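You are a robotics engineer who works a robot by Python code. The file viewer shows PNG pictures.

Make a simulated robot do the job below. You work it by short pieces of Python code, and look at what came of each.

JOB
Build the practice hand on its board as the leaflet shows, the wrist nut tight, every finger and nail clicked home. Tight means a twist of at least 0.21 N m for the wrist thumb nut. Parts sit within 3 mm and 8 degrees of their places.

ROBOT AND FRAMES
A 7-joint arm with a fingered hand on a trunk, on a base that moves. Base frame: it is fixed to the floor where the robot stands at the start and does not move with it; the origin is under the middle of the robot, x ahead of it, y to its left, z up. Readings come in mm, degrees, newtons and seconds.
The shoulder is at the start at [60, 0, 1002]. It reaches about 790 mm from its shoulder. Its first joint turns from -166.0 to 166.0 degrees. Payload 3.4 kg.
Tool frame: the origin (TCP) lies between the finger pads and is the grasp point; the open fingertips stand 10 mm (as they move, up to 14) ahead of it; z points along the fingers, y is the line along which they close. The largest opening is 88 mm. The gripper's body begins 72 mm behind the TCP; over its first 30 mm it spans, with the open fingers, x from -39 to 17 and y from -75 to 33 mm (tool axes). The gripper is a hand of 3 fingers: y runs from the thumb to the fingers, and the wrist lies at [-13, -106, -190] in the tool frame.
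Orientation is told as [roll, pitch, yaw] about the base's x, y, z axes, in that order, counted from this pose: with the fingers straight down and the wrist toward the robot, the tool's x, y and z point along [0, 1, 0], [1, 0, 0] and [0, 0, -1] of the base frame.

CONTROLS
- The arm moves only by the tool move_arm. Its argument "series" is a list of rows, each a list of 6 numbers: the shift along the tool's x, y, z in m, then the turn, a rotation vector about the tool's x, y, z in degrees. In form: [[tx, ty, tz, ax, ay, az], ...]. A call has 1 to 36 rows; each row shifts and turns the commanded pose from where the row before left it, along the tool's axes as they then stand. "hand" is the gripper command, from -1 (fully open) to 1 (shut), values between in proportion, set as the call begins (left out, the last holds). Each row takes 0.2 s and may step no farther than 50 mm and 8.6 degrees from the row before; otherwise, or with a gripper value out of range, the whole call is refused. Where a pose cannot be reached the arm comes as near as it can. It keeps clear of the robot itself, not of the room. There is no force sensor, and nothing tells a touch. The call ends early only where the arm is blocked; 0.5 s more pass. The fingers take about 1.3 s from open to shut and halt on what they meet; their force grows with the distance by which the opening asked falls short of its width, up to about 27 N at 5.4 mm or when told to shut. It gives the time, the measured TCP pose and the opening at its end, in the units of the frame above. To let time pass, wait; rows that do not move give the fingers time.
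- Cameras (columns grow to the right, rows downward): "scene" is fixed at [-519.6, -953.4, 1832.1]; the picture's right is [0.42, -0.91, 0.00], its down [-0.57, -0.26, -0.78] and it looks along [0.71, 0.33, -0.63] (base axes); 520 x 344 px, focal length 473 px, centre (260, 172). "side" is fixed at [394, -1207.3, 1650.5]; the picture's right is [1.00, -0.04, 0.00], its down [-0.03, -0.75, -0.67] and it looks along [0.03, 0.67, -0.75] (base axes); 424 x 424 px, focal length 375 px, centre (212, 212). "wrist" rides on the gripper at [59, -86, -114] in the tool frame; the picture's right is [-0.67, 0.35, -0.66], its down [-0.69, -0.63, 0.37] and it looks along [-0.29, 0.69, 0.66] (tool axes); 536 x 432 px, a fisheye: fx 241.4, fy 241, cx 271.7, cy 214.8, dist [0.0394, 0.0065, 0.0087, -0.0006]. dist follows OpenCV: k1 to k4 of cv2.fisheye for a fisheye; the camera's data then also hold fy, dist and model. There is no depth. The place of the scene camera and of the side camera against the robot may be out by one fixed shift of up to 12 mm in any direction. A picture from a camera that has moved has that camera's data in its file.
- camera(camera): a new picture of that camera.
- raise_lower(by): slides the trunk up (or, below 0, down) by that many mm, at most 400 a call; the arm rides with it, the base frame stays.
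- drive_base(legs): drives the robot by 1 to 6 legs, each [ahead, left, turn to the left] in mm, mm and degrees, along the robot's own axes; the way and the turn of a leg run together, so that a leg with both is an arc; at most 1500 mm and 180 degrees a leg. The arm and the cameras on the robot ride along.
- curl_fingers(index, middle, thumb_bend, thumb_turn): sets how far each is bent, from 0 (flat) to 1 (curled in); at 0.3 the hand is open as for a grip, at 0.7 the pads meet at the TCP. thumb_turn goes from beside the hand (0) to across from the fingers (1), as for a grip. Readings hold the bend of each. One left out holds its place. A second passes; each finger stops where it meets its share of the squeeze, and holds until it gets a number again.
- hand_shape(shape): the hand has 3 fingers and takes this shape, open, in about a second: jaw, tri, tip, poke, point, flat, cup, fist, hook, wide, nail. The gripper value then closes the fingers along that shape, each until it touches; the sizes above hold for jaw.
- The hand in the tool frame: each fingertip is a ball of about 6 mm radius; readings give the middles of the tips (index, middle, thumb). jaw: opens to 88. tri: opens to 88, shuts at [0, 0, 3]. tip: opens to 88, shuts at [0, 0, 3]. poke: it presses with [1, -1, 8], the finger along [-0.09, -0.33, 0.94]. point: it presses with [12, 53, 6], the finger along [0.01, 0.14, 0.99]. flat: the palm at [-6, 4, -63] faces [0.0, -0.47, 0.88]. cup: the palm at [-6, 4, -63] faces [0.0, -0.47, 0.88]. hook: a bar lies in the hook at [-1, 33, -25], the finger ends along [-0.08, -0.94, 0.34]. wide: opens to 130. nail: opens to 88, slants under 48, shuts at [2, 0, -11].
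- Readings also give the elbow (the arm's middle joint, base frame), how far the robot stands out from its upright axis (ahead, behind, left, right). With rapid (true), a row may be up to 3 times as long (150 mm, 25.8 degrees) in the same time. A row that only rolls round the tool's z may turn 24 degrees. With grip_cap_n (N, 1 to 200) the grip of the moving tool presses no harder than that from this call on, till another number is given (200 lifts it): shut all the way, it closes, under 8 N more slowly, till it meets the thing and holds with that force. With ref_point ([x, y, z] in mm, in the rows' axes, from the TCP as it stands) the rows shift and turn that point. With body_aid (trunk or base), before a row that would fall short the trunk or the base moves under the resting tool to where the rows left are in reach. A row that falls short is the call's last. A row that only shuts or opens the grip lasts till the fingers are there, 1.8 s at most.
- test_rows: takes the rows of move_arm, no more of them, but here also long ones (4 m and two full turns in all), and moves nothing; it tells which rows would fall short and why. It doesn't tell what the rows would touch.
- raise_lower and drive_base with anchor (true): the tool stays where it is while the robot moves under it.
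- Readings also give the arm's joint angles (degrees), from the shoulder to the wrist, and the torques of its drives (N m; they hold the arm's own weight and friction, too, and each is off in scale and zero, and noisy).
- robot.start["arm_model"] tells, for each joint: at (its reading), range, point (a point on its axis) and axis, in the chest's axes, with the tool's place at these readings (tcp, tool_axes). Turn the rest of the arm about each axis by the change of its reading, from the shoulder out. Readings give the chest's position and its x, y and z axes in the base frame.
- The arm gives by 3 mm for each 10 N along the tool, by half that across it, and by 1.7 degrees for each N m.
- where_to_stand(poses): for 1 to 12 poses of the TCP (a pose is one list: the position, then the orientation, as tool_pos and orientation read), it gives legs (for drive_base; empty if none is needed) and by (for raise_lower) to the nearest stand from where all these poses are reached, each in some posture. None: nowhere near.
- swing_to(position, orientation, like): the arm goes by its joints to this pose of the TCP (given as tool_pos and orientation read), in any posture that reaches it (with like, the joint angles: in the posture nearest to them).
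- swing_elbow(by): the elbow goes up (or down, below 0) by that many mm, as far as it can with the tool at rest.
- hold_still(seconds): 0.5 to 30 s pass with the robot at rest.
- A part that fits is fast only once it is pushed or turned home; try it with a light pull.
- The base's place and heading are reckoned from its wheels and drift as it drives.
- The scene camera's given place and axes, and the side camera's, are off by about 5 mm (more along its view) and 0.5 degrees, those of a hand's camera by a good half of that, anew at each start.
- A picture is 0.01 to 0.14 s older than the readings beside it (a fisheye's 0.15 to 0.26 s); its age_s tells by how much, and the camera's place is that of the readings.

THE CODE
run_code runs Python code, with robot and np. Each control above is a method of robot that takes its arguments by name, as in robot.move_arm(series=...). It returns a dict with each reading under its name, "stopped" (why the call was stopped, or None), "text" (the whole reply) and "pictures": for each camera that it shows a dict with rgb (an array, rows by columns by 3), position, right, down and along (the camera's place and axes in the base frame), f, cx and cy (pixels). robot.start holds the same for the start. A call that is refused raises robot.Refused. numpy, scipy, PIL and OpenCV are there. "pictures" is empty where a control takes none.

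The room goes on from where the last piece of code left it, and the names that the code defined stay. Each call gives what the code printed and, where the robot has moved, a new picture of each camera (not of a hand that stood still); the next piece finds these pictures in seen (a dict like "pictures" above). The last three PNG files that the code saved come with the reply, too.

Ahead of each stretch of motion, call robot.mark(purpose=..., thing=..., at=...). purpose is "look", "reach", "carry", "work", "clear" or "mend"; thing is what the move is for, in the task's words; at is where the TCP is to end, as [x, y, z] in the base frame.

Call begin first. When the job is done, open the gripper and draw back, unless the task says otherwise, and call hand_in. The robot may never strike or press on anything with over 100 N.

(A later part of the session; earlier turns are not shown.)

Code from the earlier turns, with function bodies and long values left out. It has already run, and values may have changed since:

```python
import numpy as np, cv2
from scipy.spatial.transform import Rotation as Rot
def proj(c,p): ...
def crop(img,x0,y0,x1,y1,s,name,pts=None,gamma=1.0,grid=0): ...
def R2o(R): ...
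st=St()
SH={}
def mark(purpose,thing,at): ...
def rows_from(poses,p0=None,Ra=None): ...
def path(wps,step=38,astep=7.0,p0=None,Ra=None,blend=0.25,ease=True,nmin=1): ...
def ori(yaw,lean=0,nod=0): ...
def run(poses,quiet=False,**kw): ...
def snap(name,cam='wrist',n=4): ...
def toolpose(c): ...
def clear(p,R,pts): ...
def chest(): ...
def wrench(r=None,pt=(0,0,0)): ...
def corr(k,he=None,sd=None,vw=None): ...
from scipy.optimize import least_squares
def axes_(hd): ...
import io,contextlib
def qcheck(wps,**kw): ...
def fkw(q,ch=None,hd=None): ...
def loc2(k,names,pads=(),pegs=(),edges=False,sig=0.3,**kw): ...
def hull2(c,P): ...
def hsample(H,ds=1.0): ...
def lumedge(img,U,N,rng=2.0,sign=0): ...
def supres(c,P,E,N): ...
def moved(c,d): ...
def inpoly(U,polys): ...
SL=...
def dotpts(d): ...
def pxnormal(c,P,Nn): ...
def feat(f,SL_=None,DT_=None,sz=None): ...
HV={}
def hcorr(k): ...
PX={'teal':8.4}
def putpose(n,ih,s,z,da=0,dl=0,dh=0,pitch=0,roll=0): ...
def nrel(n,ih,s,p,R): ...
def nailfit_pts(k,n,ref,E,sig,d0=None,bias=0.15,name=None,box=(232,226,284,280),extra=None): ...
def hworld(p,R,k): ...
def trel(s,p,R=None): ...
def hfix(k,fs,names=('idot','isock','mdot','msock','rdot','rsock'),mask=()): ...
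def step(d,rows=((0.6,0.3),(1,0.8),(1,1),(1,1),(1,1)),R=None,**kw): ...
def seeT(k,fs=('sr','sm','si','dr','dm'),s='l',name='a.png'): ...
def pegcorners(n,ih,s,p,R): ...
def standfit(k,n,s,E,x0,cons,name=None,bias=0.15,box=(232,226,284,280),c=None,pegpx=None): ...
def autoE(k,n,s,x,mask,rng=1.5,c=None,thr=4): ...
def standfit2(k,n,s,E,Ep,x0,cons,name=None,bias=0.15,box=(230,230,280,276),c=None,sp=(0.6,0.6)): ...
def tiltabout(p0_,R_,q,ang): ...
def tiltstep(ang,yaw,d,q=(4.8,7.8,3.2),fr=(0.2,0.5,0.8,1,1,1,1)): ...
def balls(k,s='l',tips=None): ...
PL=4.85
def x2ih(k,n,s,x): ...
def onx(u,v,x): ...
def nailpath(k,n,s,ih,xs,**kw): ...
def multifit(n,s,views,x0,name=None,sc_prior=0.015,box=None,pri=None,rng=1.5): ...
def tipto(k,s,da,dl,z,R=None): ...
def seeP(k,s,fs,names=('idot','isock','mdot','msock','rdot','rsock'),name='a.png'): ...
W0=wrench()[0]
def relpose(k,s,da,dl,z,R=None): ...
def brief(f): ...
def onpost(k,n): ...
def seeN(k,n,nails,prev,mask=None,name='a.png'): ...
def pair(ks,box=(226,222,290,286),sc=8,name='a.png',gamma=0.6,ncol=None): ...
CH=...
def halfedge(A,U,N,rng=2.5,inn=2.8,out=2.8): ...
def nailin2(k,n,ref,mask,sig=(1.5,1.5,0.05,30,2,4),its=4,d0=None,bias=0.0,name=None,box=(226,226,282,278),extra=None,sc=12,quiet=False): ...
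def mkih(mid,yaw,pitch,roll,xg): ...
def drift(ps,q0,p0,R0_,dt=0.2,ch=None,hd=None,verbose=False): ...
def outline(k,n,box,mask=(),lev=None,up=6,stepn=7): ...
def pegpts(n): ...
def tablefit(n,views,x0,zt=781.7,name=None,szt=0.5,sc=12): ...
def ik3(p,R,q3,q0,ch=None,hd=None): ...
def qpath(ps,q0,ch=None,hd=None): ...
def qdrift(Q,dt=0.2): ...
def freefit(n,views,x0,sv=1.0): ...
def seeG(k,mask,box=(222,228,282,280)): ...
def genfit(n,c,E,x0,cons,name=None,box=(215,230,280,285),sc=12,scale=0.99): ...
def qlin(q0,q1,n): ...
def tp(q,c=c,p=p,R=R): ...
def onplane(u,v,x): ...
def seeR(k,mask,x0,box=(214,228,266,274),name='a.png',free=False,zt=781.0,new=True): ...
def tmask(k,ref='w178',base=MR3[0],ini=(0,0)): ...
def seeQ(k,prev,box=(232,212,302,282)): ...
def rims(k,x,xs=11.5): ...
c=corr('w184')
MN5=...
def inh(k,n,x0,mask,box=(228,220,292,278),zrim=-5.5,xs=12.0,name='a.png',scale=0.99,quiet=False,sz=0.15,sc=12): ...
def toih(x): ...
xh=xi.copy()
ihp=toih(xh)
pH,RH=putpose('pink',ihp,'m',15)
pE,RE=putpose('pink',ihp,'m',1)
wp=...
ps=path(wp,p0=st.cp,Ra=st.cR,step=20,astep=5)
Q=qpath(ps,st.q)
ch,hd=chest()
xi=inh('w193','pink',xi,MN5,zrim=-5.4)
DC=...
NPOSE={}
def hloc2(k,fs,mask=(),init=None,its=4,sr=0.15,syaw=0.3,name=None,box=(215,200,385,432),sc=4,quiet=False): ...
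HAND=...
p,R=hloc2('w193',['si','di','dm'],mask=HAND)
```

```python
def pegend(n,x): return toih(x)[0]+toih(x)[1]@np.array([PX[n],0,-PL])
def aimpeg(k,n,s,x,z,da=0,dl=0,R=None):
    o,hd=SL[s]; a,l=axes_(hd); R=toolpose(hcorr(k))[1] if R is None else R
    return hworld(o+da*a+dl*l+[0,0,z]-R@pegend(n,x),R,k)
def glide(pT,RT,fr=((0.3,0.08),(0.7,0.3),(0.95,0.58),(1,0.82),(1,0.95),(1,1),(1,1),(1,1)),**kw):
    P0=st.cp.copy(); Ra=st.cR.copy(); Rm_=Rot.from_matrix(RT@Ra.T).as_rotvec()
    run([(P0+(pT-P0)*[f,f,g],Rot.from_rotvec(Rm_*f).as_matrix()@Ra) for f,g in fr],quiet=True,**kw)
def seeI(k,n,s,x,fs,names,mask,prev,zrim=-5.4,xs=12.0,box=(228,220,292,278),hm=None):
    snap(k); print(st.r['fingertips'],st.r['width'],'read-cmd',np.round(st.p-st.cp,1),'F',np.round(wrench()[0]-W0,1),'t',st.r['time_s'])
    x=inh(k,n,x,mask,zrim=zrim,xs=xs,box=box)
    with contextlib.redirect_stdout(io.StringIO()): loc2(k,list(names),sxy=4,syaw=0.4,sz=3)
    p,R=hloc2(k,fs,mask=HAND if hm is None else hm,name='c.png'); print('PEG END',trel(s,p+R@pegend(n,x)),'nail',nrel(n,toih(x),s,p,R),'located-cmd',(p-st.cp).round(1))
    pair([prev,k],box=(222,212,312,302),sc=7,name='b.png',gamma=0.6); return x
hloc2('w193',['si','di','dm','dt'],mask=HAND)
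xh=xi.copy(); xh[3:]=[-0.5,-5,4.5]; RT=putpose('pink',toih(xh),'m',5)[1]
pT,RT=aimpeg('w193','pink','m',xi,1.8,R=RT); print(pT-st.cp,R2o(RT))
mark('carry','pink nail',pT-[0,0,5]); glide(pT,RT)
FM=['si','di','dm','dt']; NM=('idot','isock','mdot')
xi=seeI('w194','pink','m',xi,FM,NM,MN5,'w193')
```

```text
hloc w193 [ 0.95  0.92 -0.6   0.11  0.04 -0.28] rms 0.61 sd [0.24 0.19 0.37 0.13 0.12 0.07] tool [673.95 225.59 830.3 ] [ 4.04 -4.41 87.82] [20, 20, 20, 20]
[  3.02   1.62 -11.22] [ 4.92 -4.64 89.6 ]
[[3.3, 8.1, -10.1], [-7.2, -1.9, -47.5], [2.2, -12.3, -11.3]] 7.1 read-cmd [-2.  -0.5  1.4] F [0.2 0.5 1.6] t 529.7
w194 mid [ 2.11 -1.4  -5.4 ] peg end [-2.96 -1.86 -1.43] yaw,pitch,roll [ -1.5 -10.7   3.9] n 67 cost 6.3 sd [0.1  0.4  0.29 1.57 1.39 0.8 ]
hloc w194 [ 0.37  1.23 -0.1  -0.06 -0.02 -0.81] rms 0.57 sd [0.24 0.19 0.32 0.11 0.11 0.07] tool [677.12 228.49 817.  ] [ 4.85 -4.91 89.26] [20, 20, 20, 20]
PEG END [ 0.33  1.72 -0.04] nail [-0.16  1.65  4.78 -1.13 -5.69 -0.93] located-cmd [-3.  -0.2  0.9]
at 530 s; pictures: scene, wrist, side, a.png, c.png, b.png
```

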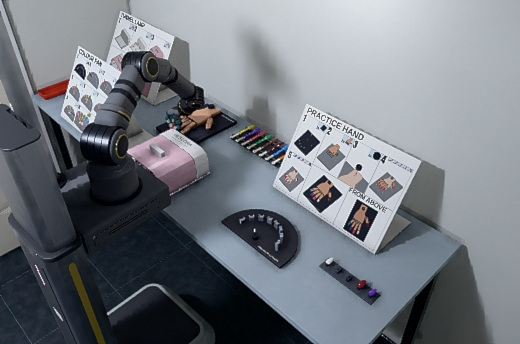

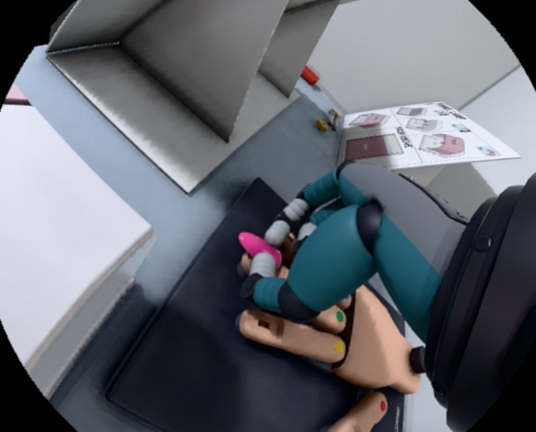

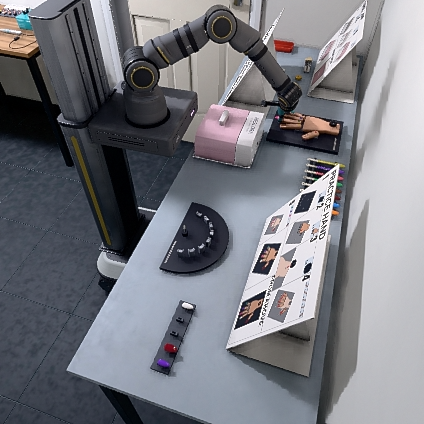

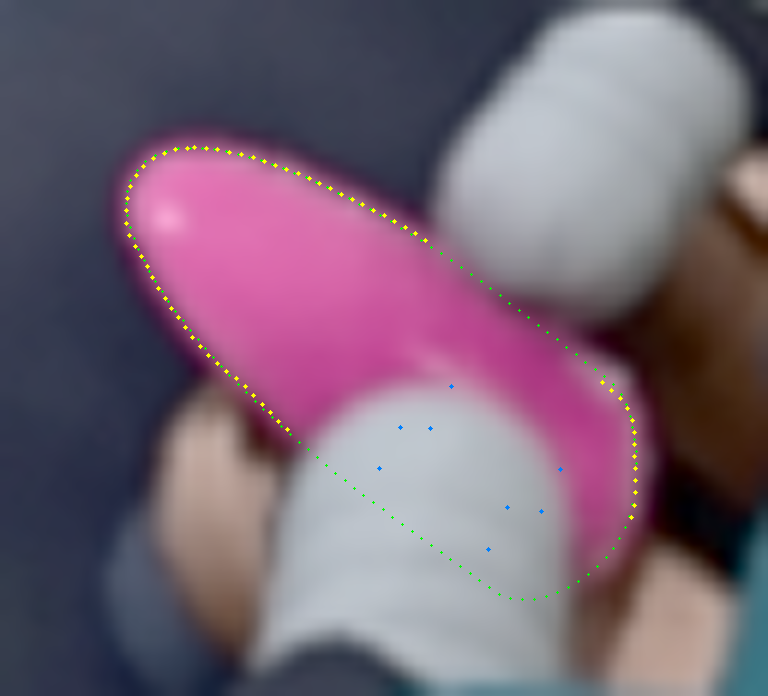

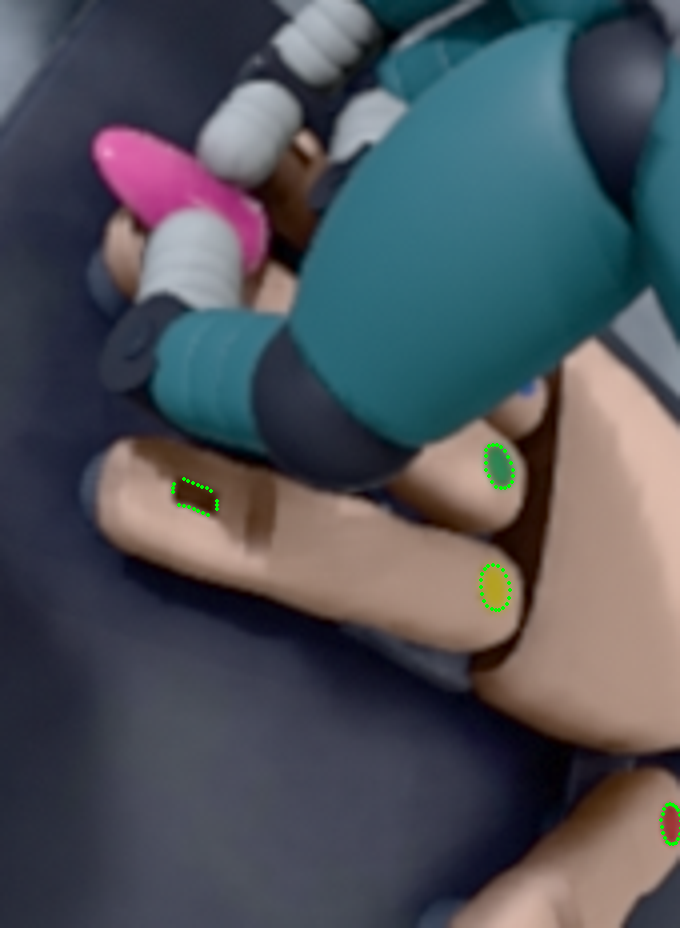

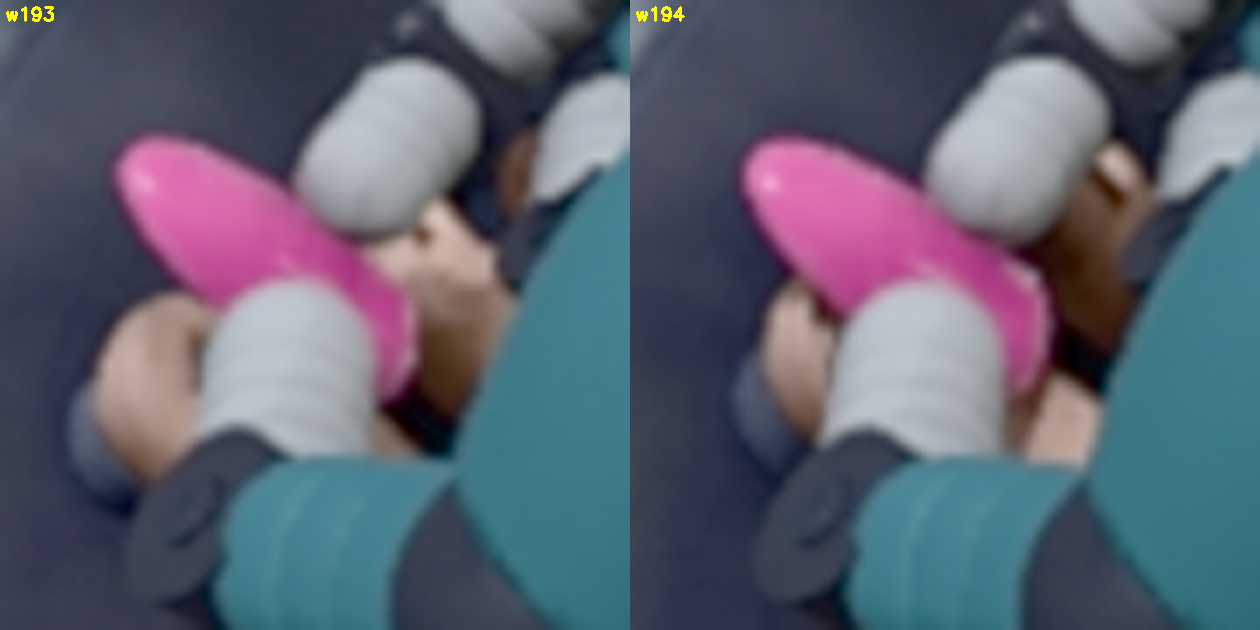

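```python
a_,l_=axes_(SL['m'][1]); P0=st.cp.copy()
run([(P0+l_*dl+a_*da+[0,0,dz],st.cR) for da,dl,dz in ((0,-0.5,0.5),(0,-1.0,0.6),(-0.1,-1.5,0.4),(-0.2,-1.9,0.1),(-0.2,-2.2,-0.2),(-0.2,-2.2,-0.4),(-0.2,-2.2,-0.4))],quiet=True)
xi=seeI('w195','pink','m',xi,FM,NM,MN5,'w194')
```

```text
[[2.9, 8.0, -10.7], [-6.6, -1.9, -48.5], [0.8, -12.0, -11.2]] 7.5 read-cmd [-2.3  1.2  1.7] F [1.1 2.1 2.5] t 531.2
w195 mid [ 1.64 -1.06 -5.4 ] peg end [-3.49 -0.94 -1.5 ] yaw,pitch,roll [  3.2 -11.5   2. ] n 68 cost 2.1 sd [0.09 0.3  0.2  1.11 0.95 0.79]
hloc w195 [ 0.19  1.52  0.13 -0.06  0.01 -1.08] rms 0.71 sd [0.25 0.2  0.32 0.11 0.11 0.07] tool [676.57 228.01 816.78] [ 4.86 -4.94 89.26] [20, 20, 20, 20]
PEG END [ 0.31  2.13 -0.17] nail [-0.26  1.82  4.63  3.36 -6.91 -3.26] located-cmd [-3.3  1.5  1.1]
at 531 s; pictures: scene, wrist, side, a.png, c.png, b.png
```

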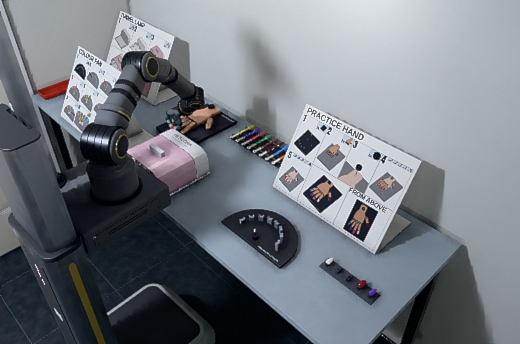

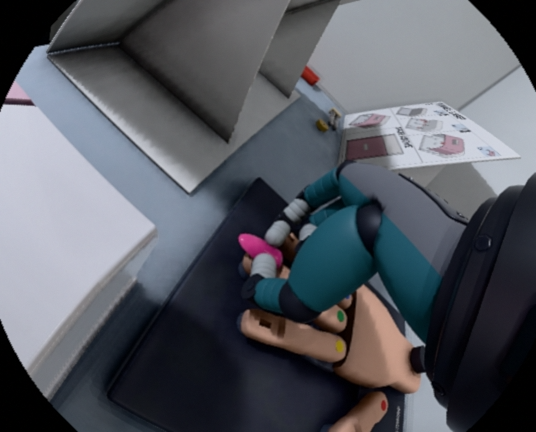

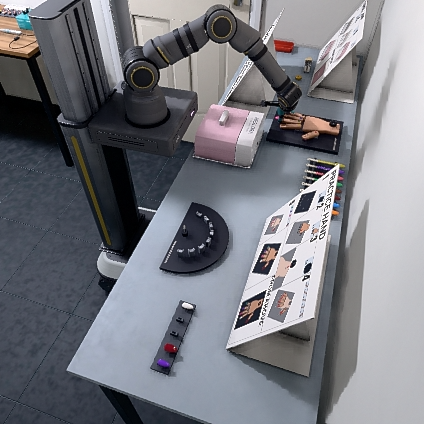

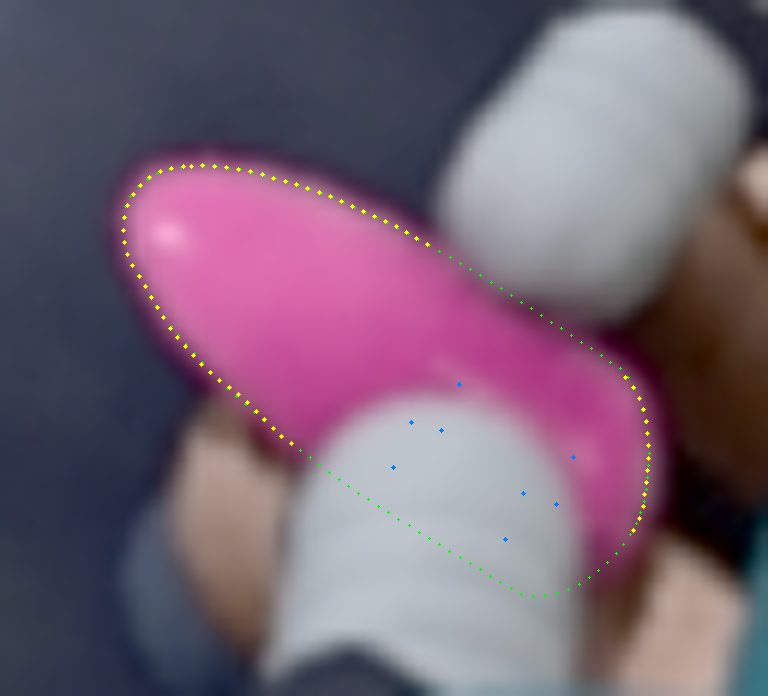

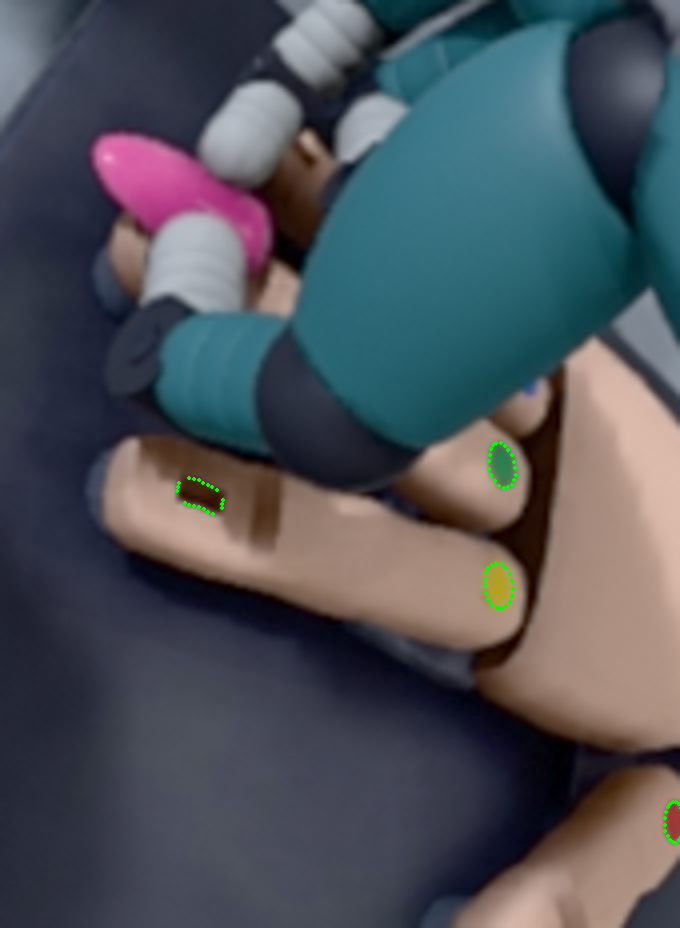

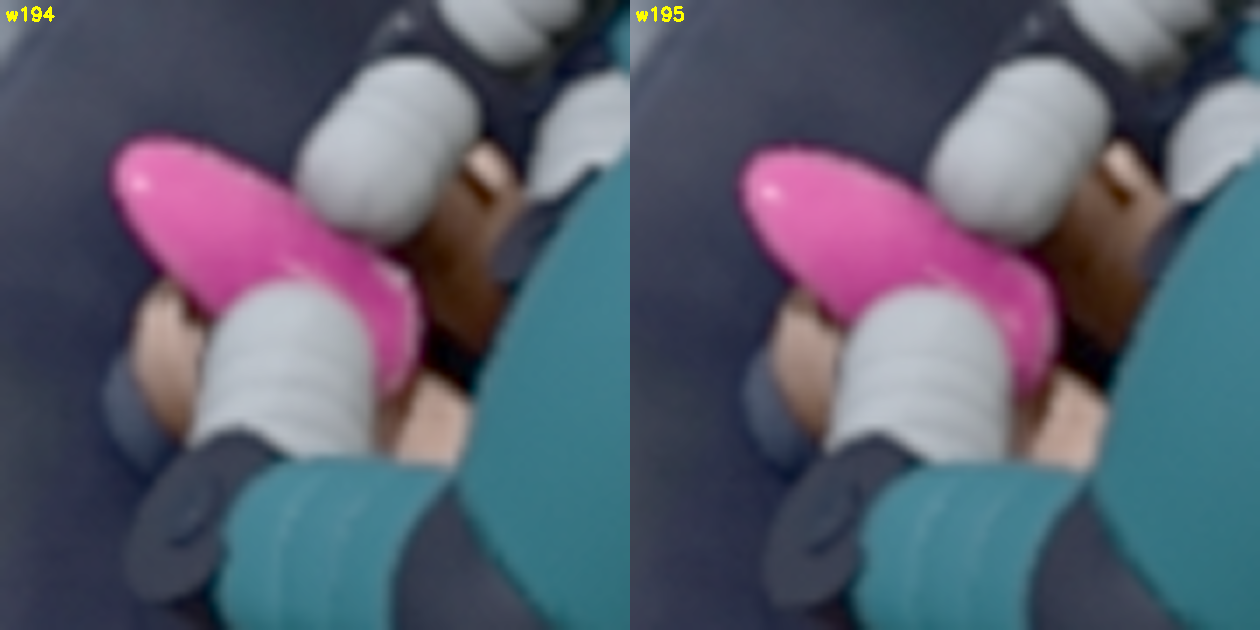

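```python
P0=st.cp.copy()
run([(P0+l_*dl+[0,0,dz],st.cR) for dl,dz in ((0.3,1.0),(0.5,2.2),(0.5,3.0),(0.5,3.2),(0.5,3.2))],quiet=True)
xi=seeI('w196','pink','m',xi,FM,NM,MN5,'w195')
```

```text
[[3.5, 9.1, -10.0], [-7.2, -2.9, -47.2], [3.5, -12.1, -11.6]] 6.4 read-cmd [-2.7  0.   0.5] F [-0.2 -0.2 -0.7] t 532.7
w196 mid [ 2.41 -1.56 -5.4 ] peg end [-2.34 -2.32 -1.11] yaw,pitch,roll [-0.9 -6.5  8.2] n 65 cost 5.2 sd [0.09 0.37 0.27 1.42 1.25 0.71]
hloc w196 [ 0.44  0.88 -0.14 -0.01  0.04 -0.48] rms 0.57 sd [0.24 0.2  0.33 0.11 0.12 0.07] tool [677.19 227.48 818.44] [ 4.89 -4.9  89.24] [20, 20, 20, 20]
PEG END [-0.21  0.26  1.08] nail [-0.34  0.54  5.92 -0.21 -1.5   3.33] located-cmd [-2.7  0.5 -0.5]
at 533 s; pictures: scene, wrist, side, a.png, c.png, b.png
```

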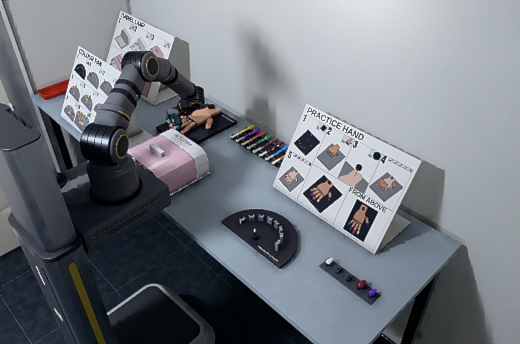

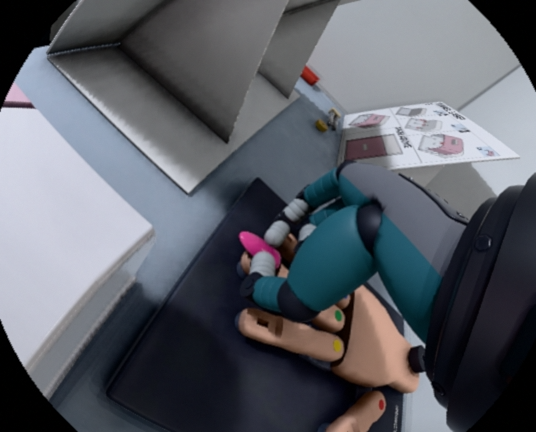

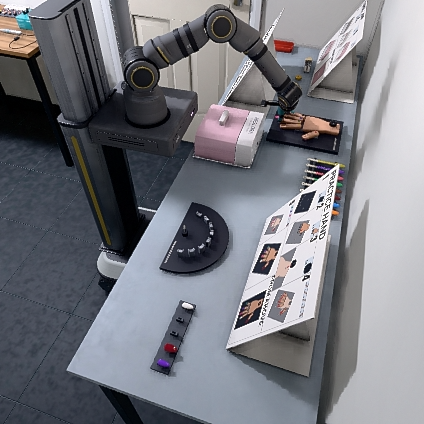

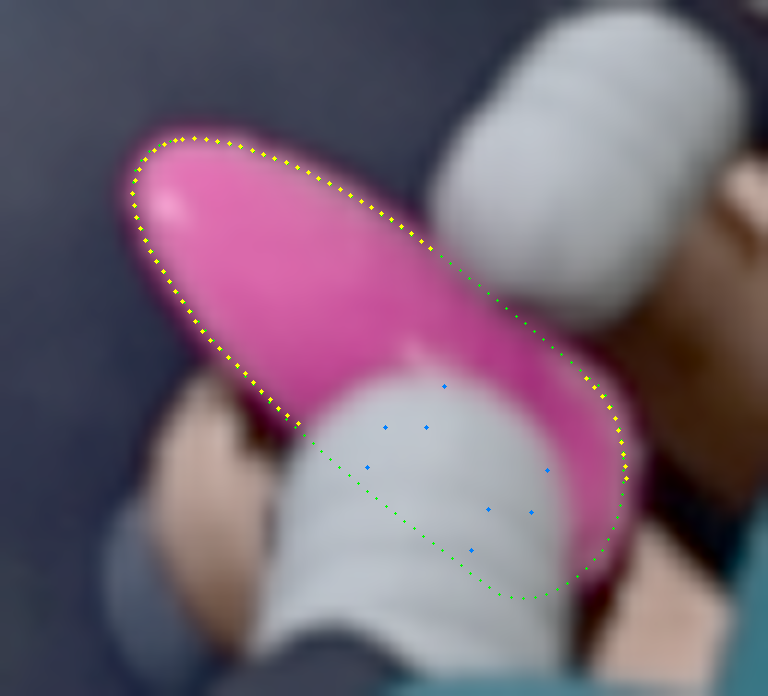

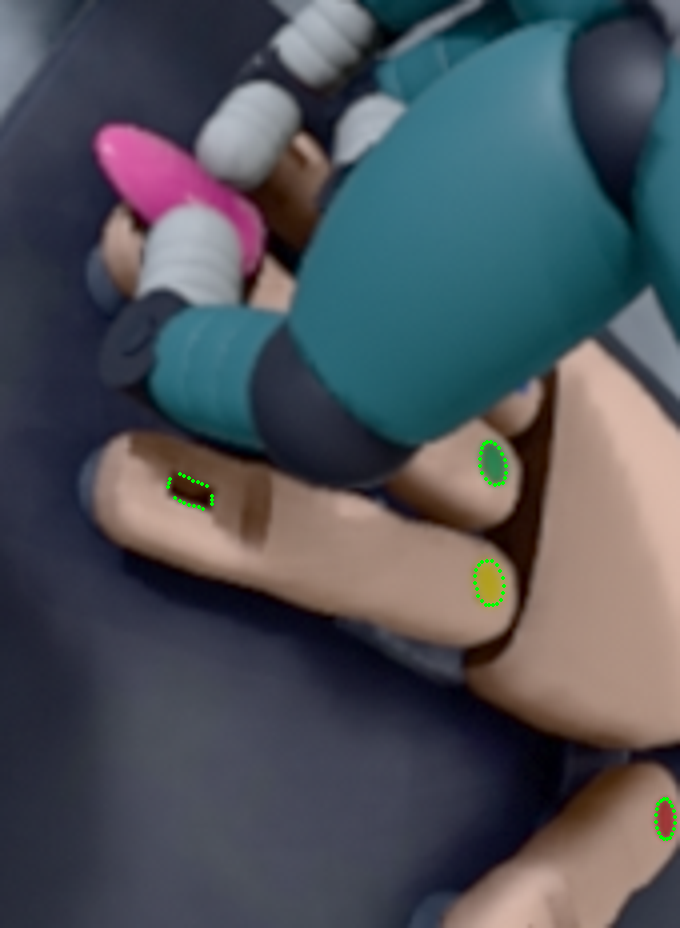

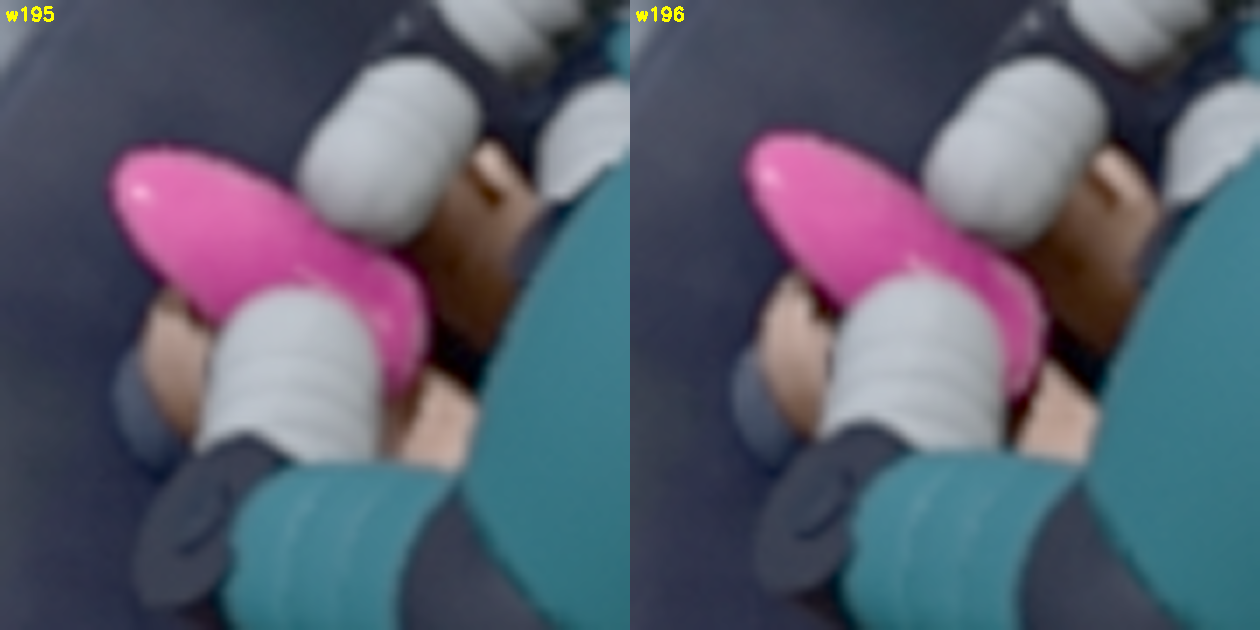

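```python
P0=st.cp.copy()
run([(P0+l_*dl+a_*da+[0,0,dz],st.cR) for da,dl,dz in ((0.2,-0.5,-0.3),(0.2,-0.5,-0.9),(0.2,-0.5,-1.6),(0.2,-0.5,-2.4),(0.2,-0.5,-3.2),(0.2,-0.5,-3.6),(0.2,-0.5,-3.6))],quiet=True)
xi=seeI('w197','pink','m',xi,FM,NM,MN5,'w196')
```

```text
[[2.7, 7.8, -10.4], [-6.3, -2.0, -48.1], [3.5, -12.1, -11.6]] 6.8 read-cmd [-1.6 -0.5  1.5] F [-1.7 -0.7  2.5] t 534.4
w197 mid [ 2.34 -1.57 -5.39] peg end [-2.53 -2.85 -1.37] yaw,pitch,roll [-6.9 -9.7  8.1] n 64 cost 8.3 sd [0.15 0.52 0.45 2.3  2.2  0.76]
hloc w197 [ 0.66  1.28 -0.29  0.06 -0.   -0.73] rms 0.56 sd [0.24 0.2  0.32 0.11 0.11 0.07] tool [678.04 226.97 816.19] [ 4.78 -5.01 89.2 ] [20, 20, 20, 20]
PEG END [ 0.87 -0.77 -0.97] nail [ 0.54 -0.42  3.85 -6.51 -4.29  3.72] located-cmd [-2.   0.5  0.9]
at 534 s; pictures: scene, wrist, side, a.png, c.png, b.png
```

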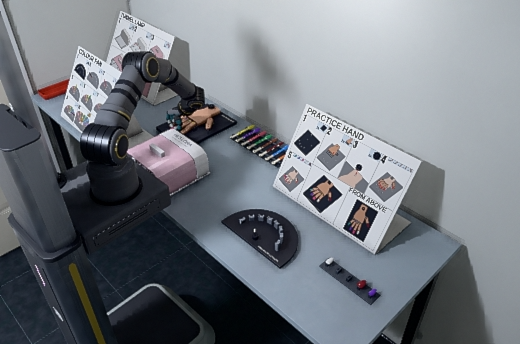

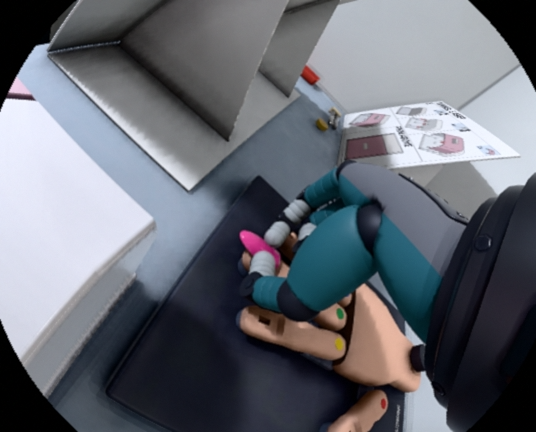

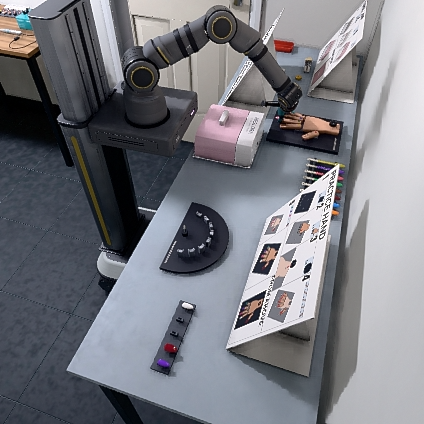

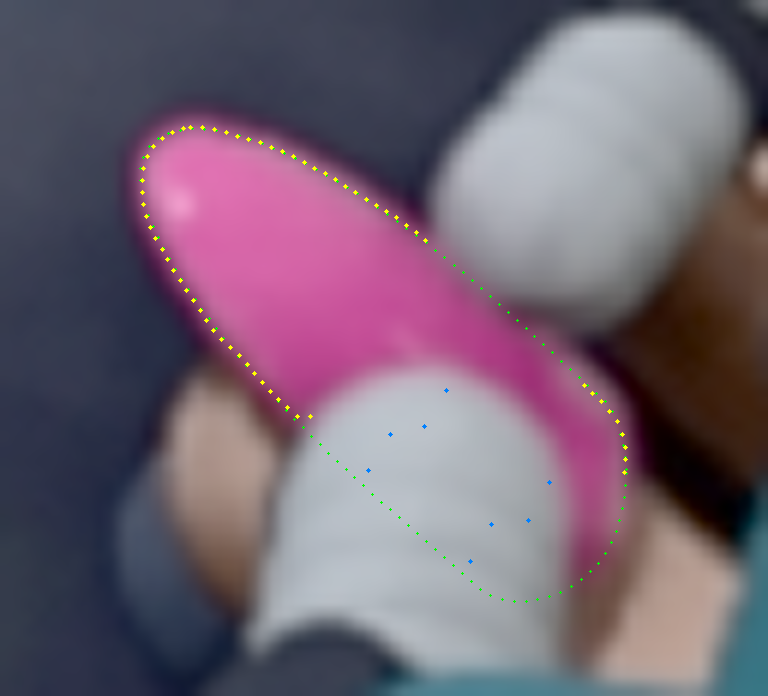

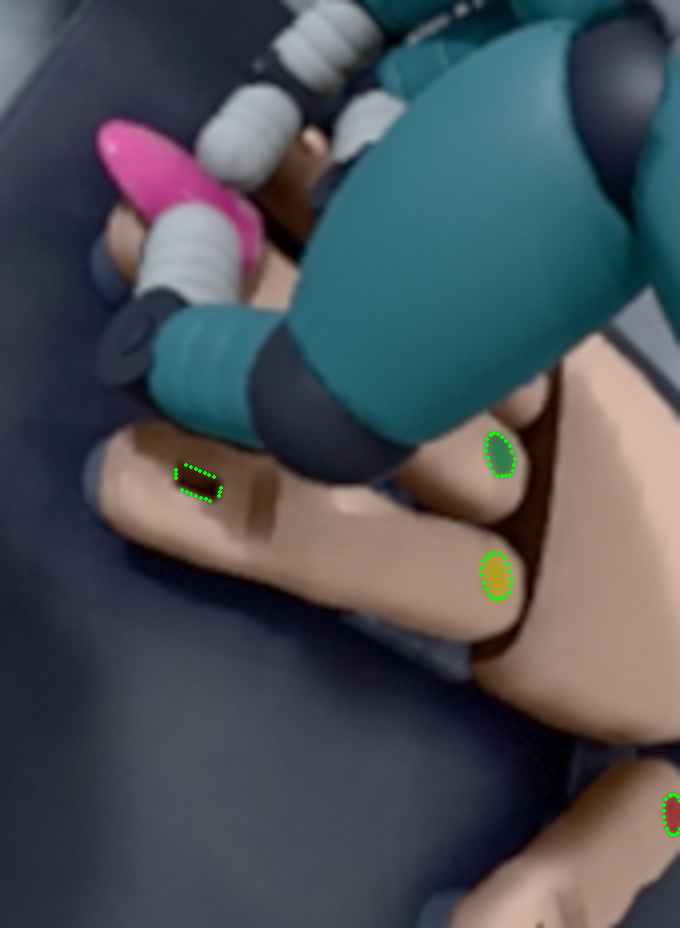

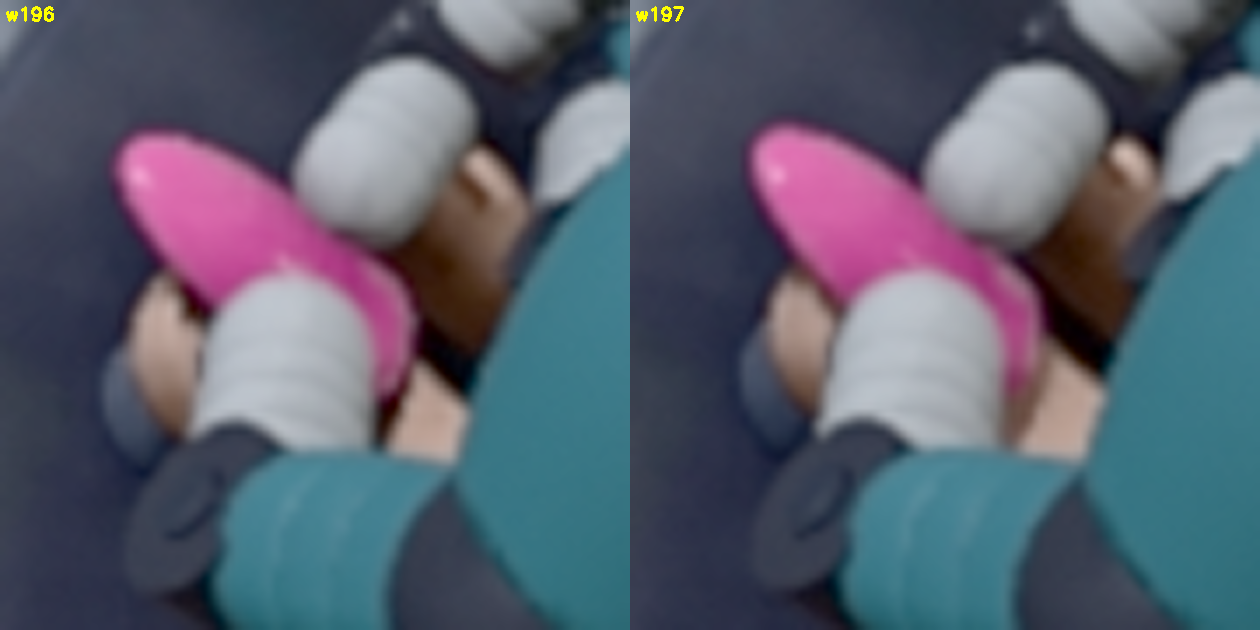

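View b.png

```text
The path b.png is not an absolute path, it should start with `/`. Maybe you meant /b.png?
```

```python
import inspect
xi=seeI('w198','pink','m',xi,FM,NM,MN5,'w197')
```

```text
[[2.7, 7.8, -10.4], [-6.3, -2.0, -48.1], [3.5, -12.1, -11.6]] 6.8 read-cmd [-1.6 -0.5  1.5] F [-1.7 -0.7  2.5] t 534.4
w198 mid [ 2.34 -1.56 -5.39] peg end [-2.54 -2.86 -1.38] yaw,pitch,roll [-7.1 -9.8  8.1] n 65 cost 8.4 sd [0.15 0.49 0.45 2.22 2.17 0.74]
hloc w198 [ 0.66  1.3  -0.3   0.06 -0.   -0.74] rms 0.56 sd [0.24 0.2  0.32 0.11 0.11 0.07] tool [678.04 226.98 816.19] [ 4.78 -5.02 89.2 ] [20, 20, 20, 20]
PEG END [ 0.88 -0.78 -0.96] nail [ 0.54 -0.42  3.86 -6.68 -4.47  3.69] located-cmd [-2.   0.5  0.9]
at 534 s; pictures: a.png, c.png, b.png
```

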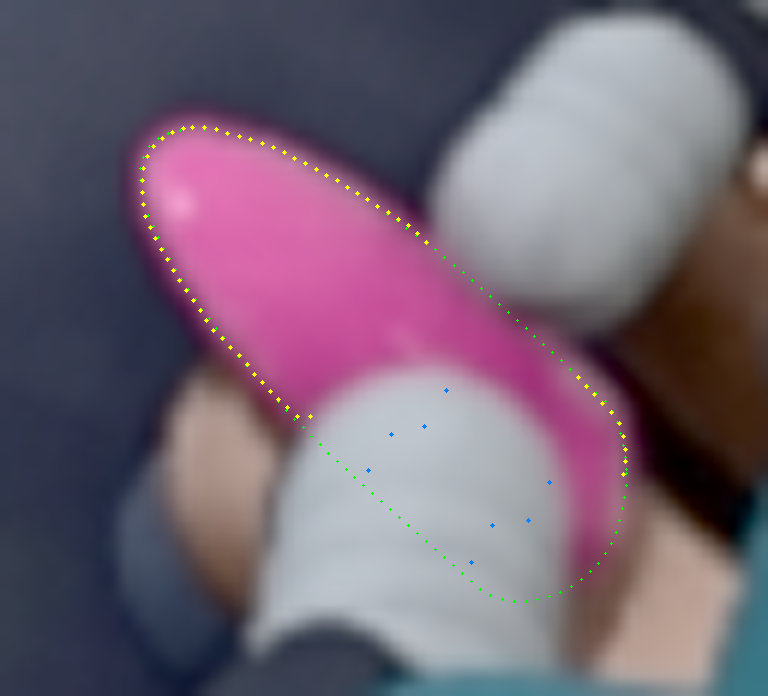

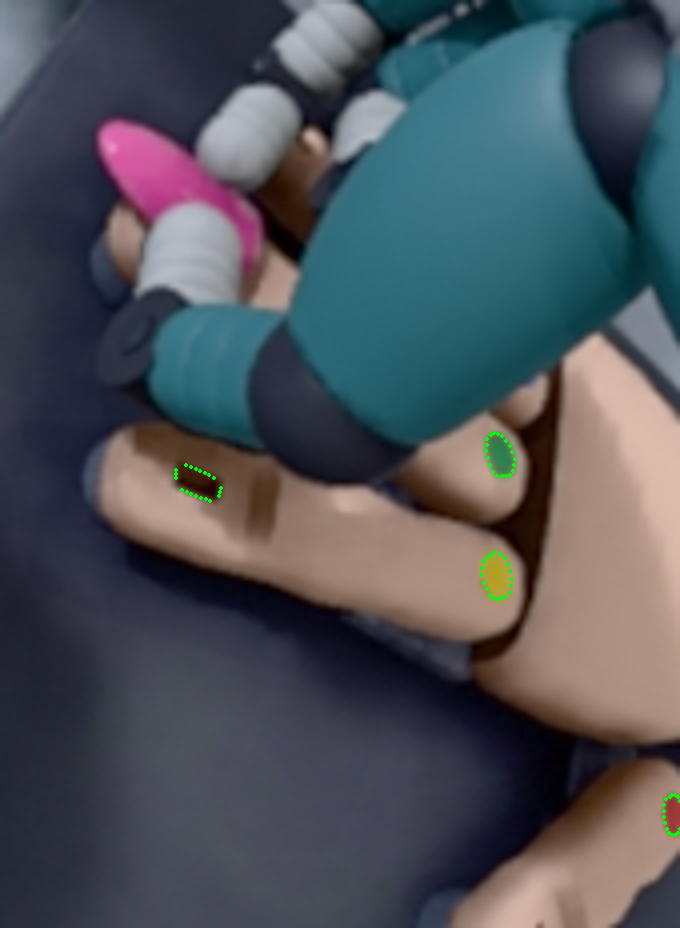

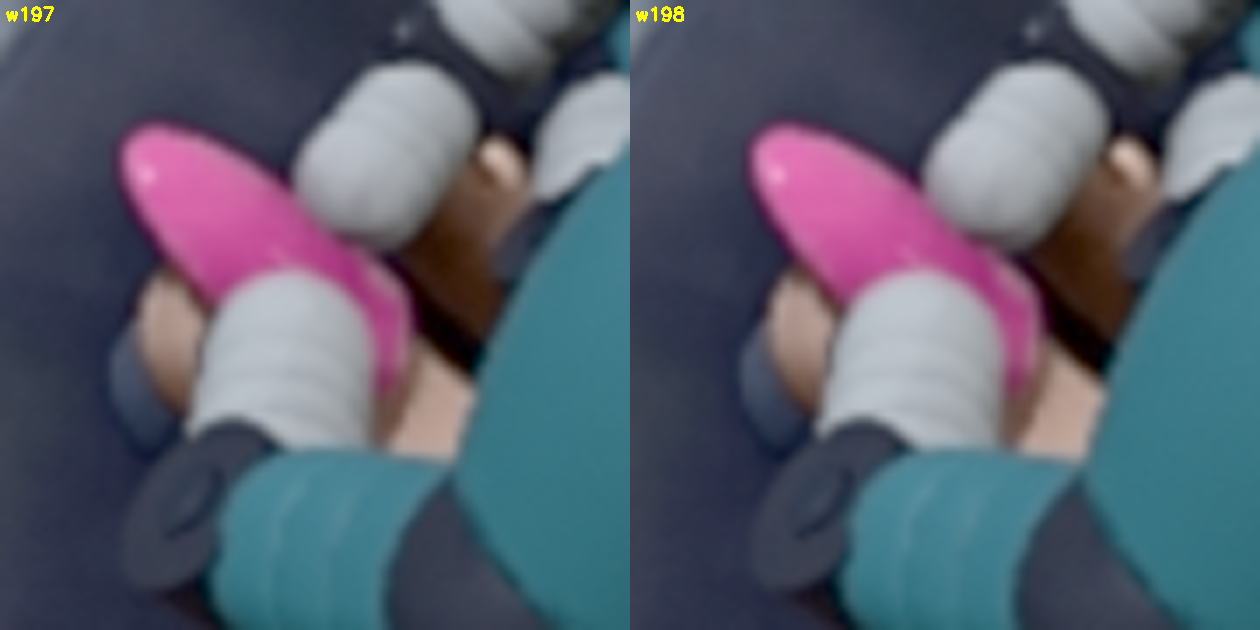

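```python
d=-1.0*a_+0.5*l_+np.array([0,0,1.8])
step(d,rows=((0.3,0.6),(0.8,1),(1,1),(1,1)))
xi=seeI('w199','pink','m',xi,FM,NM,MN5,'w198')
```

```text
[[2.7, 7.8, -10.4], [-7.0, -1.7, -45.9], [3.5, -12.1, -11.6]] 6.8 read-cmd [-0.7 -0.5  0.1] F [-1.8 -2.9  1.3] t 535.7
w199 mid [ 2.33 -1.84 -5.4 ] peg end [-2.48 -2.6  -1.18] yaw,pitch,roll [-2.5 -7.5  6.5] n 65 cost 5.1 sd [0.09 0.38 0.31 1.53 1.45 0.73]
hloc w199 [ 0.53  1.01 -0.21  0.01  0.01 -0.56] rms 0.59 sd [0.24 0.2  0.32 0.11 0.11 0.07] tool [677.84 227.33 816.76] [ 4.88 -4.96 89.28] [20, 20, 20, 20]
PEG END [ 0.59 -0.15 -0.57] nail [ 0.4   0.    4.27 -1.82 -2.39  1.76] located-cmd [-1.2  0.3 -0.4]
at 536 s; pictures: scene, wrist, side, a.png, c.png, b.png
```

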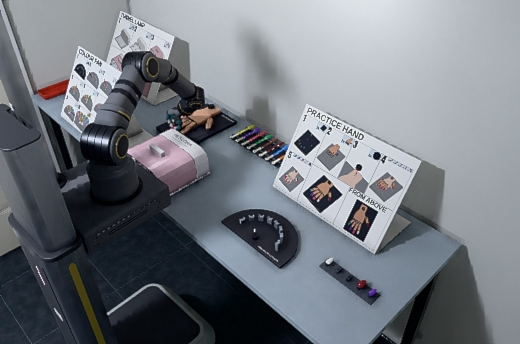

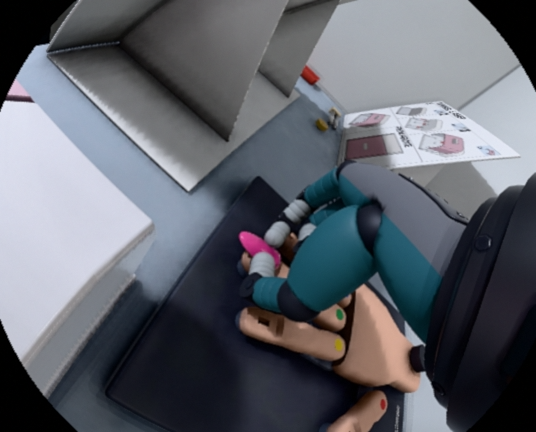

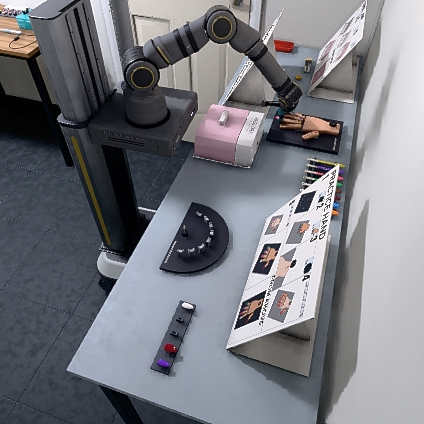

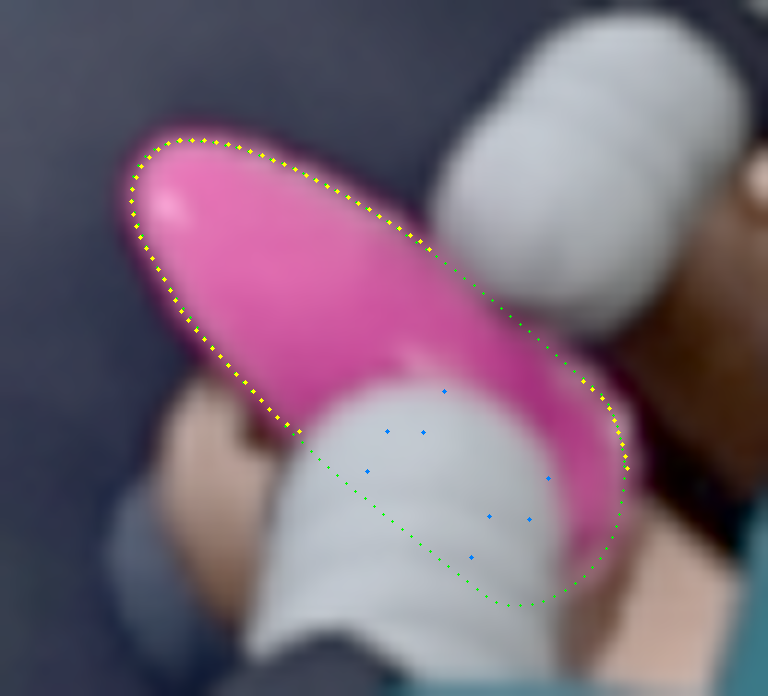

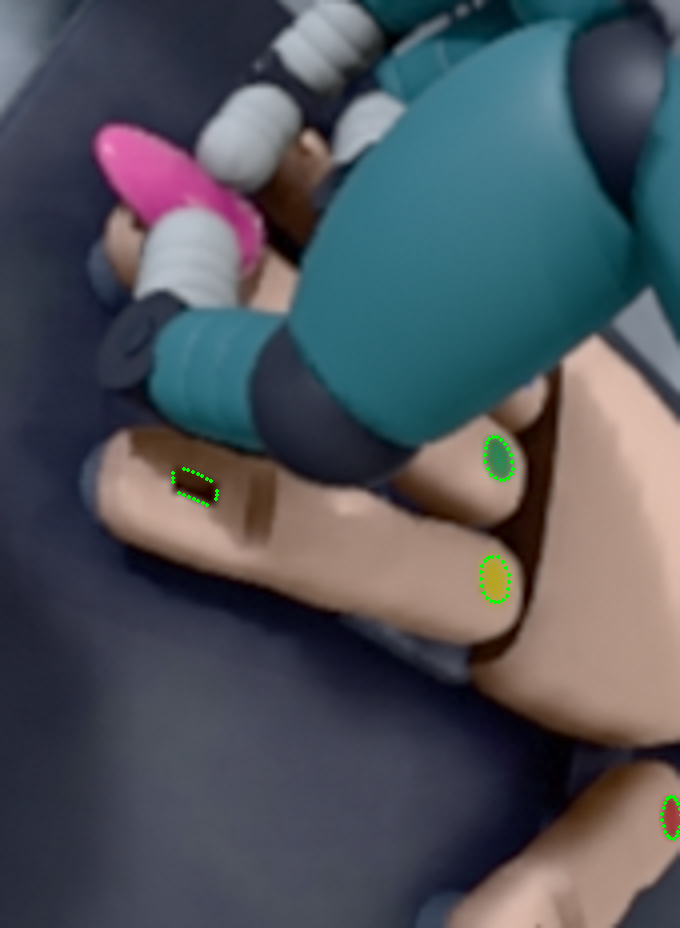

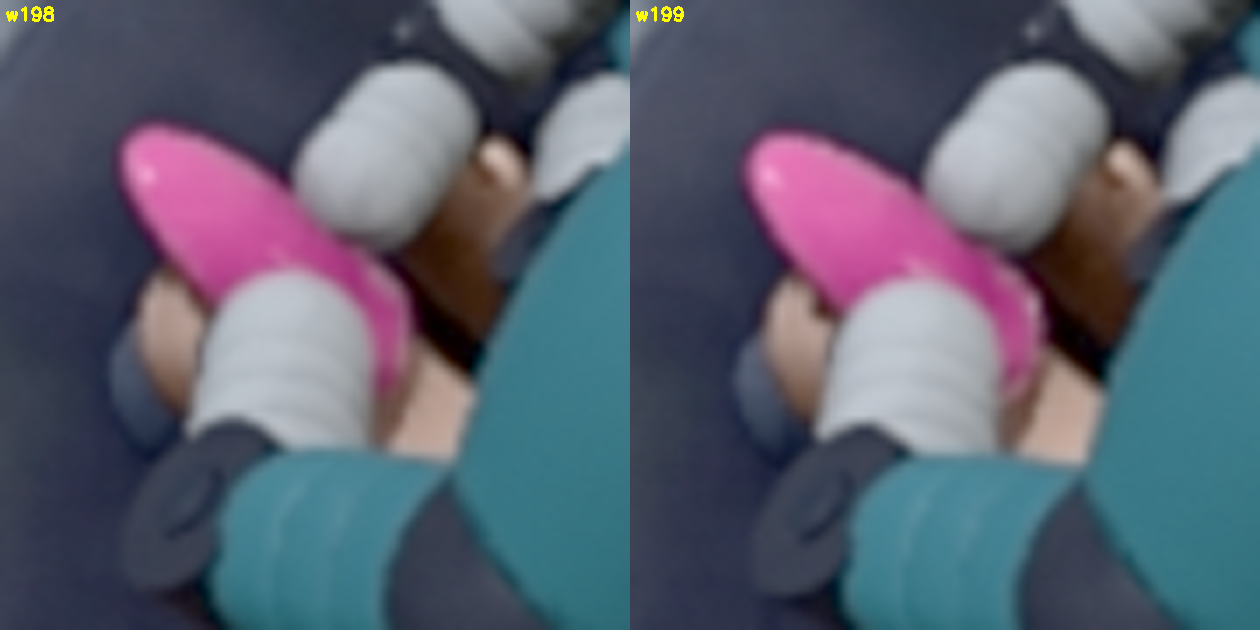

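```python
d=-1.3*a_+0.0*l_+np.array([0,0,-2.2])
step(d,rows=((0.7,0),(1,0),(1,0.4),(1,0.8),(1,1),(1,1)))
xi=seeI('w200','pink','m',xi,FM,NM,MN5,'w199')
```

```text
[[2.7, 7.8, -10.4], [-7.0, -0.9, -48.9], [2.3, -11.4, -12.0]] 6.7 read-cmd [-1.5  0.2  2.1] F [3.6 0.4 2.2] t 537.0
w200 mid [ 1.91 -1.75 -5.39] peg end [-3.15 -2.55 -1.47] yaw,pitch,roll [ -4.4 -11.2   4.9] n 63 cost 4.8 sd [0.12 0.41 0.36 1.78 1.75 0.84]
hloc w200 [ 0.54  1.12 -0.15  0.05  0.04 -0.56] rms 0.62 sd [0.25 0.2  0.33 0.11 0.12 0.07] tool [676.19 227.17 816.57] [ 4.87 -5.   89.29] [20, 20, 20, 20]
PEG END [-0.36 -0.31 -0.52] nail [-0.85 -0.26  4.31 -4.03 -5.92  0.22] located-cmd [-1.6  0.1  1.7]
at 537 s; pictures: scene, wrist, side, a.png, c.png, b.png
```

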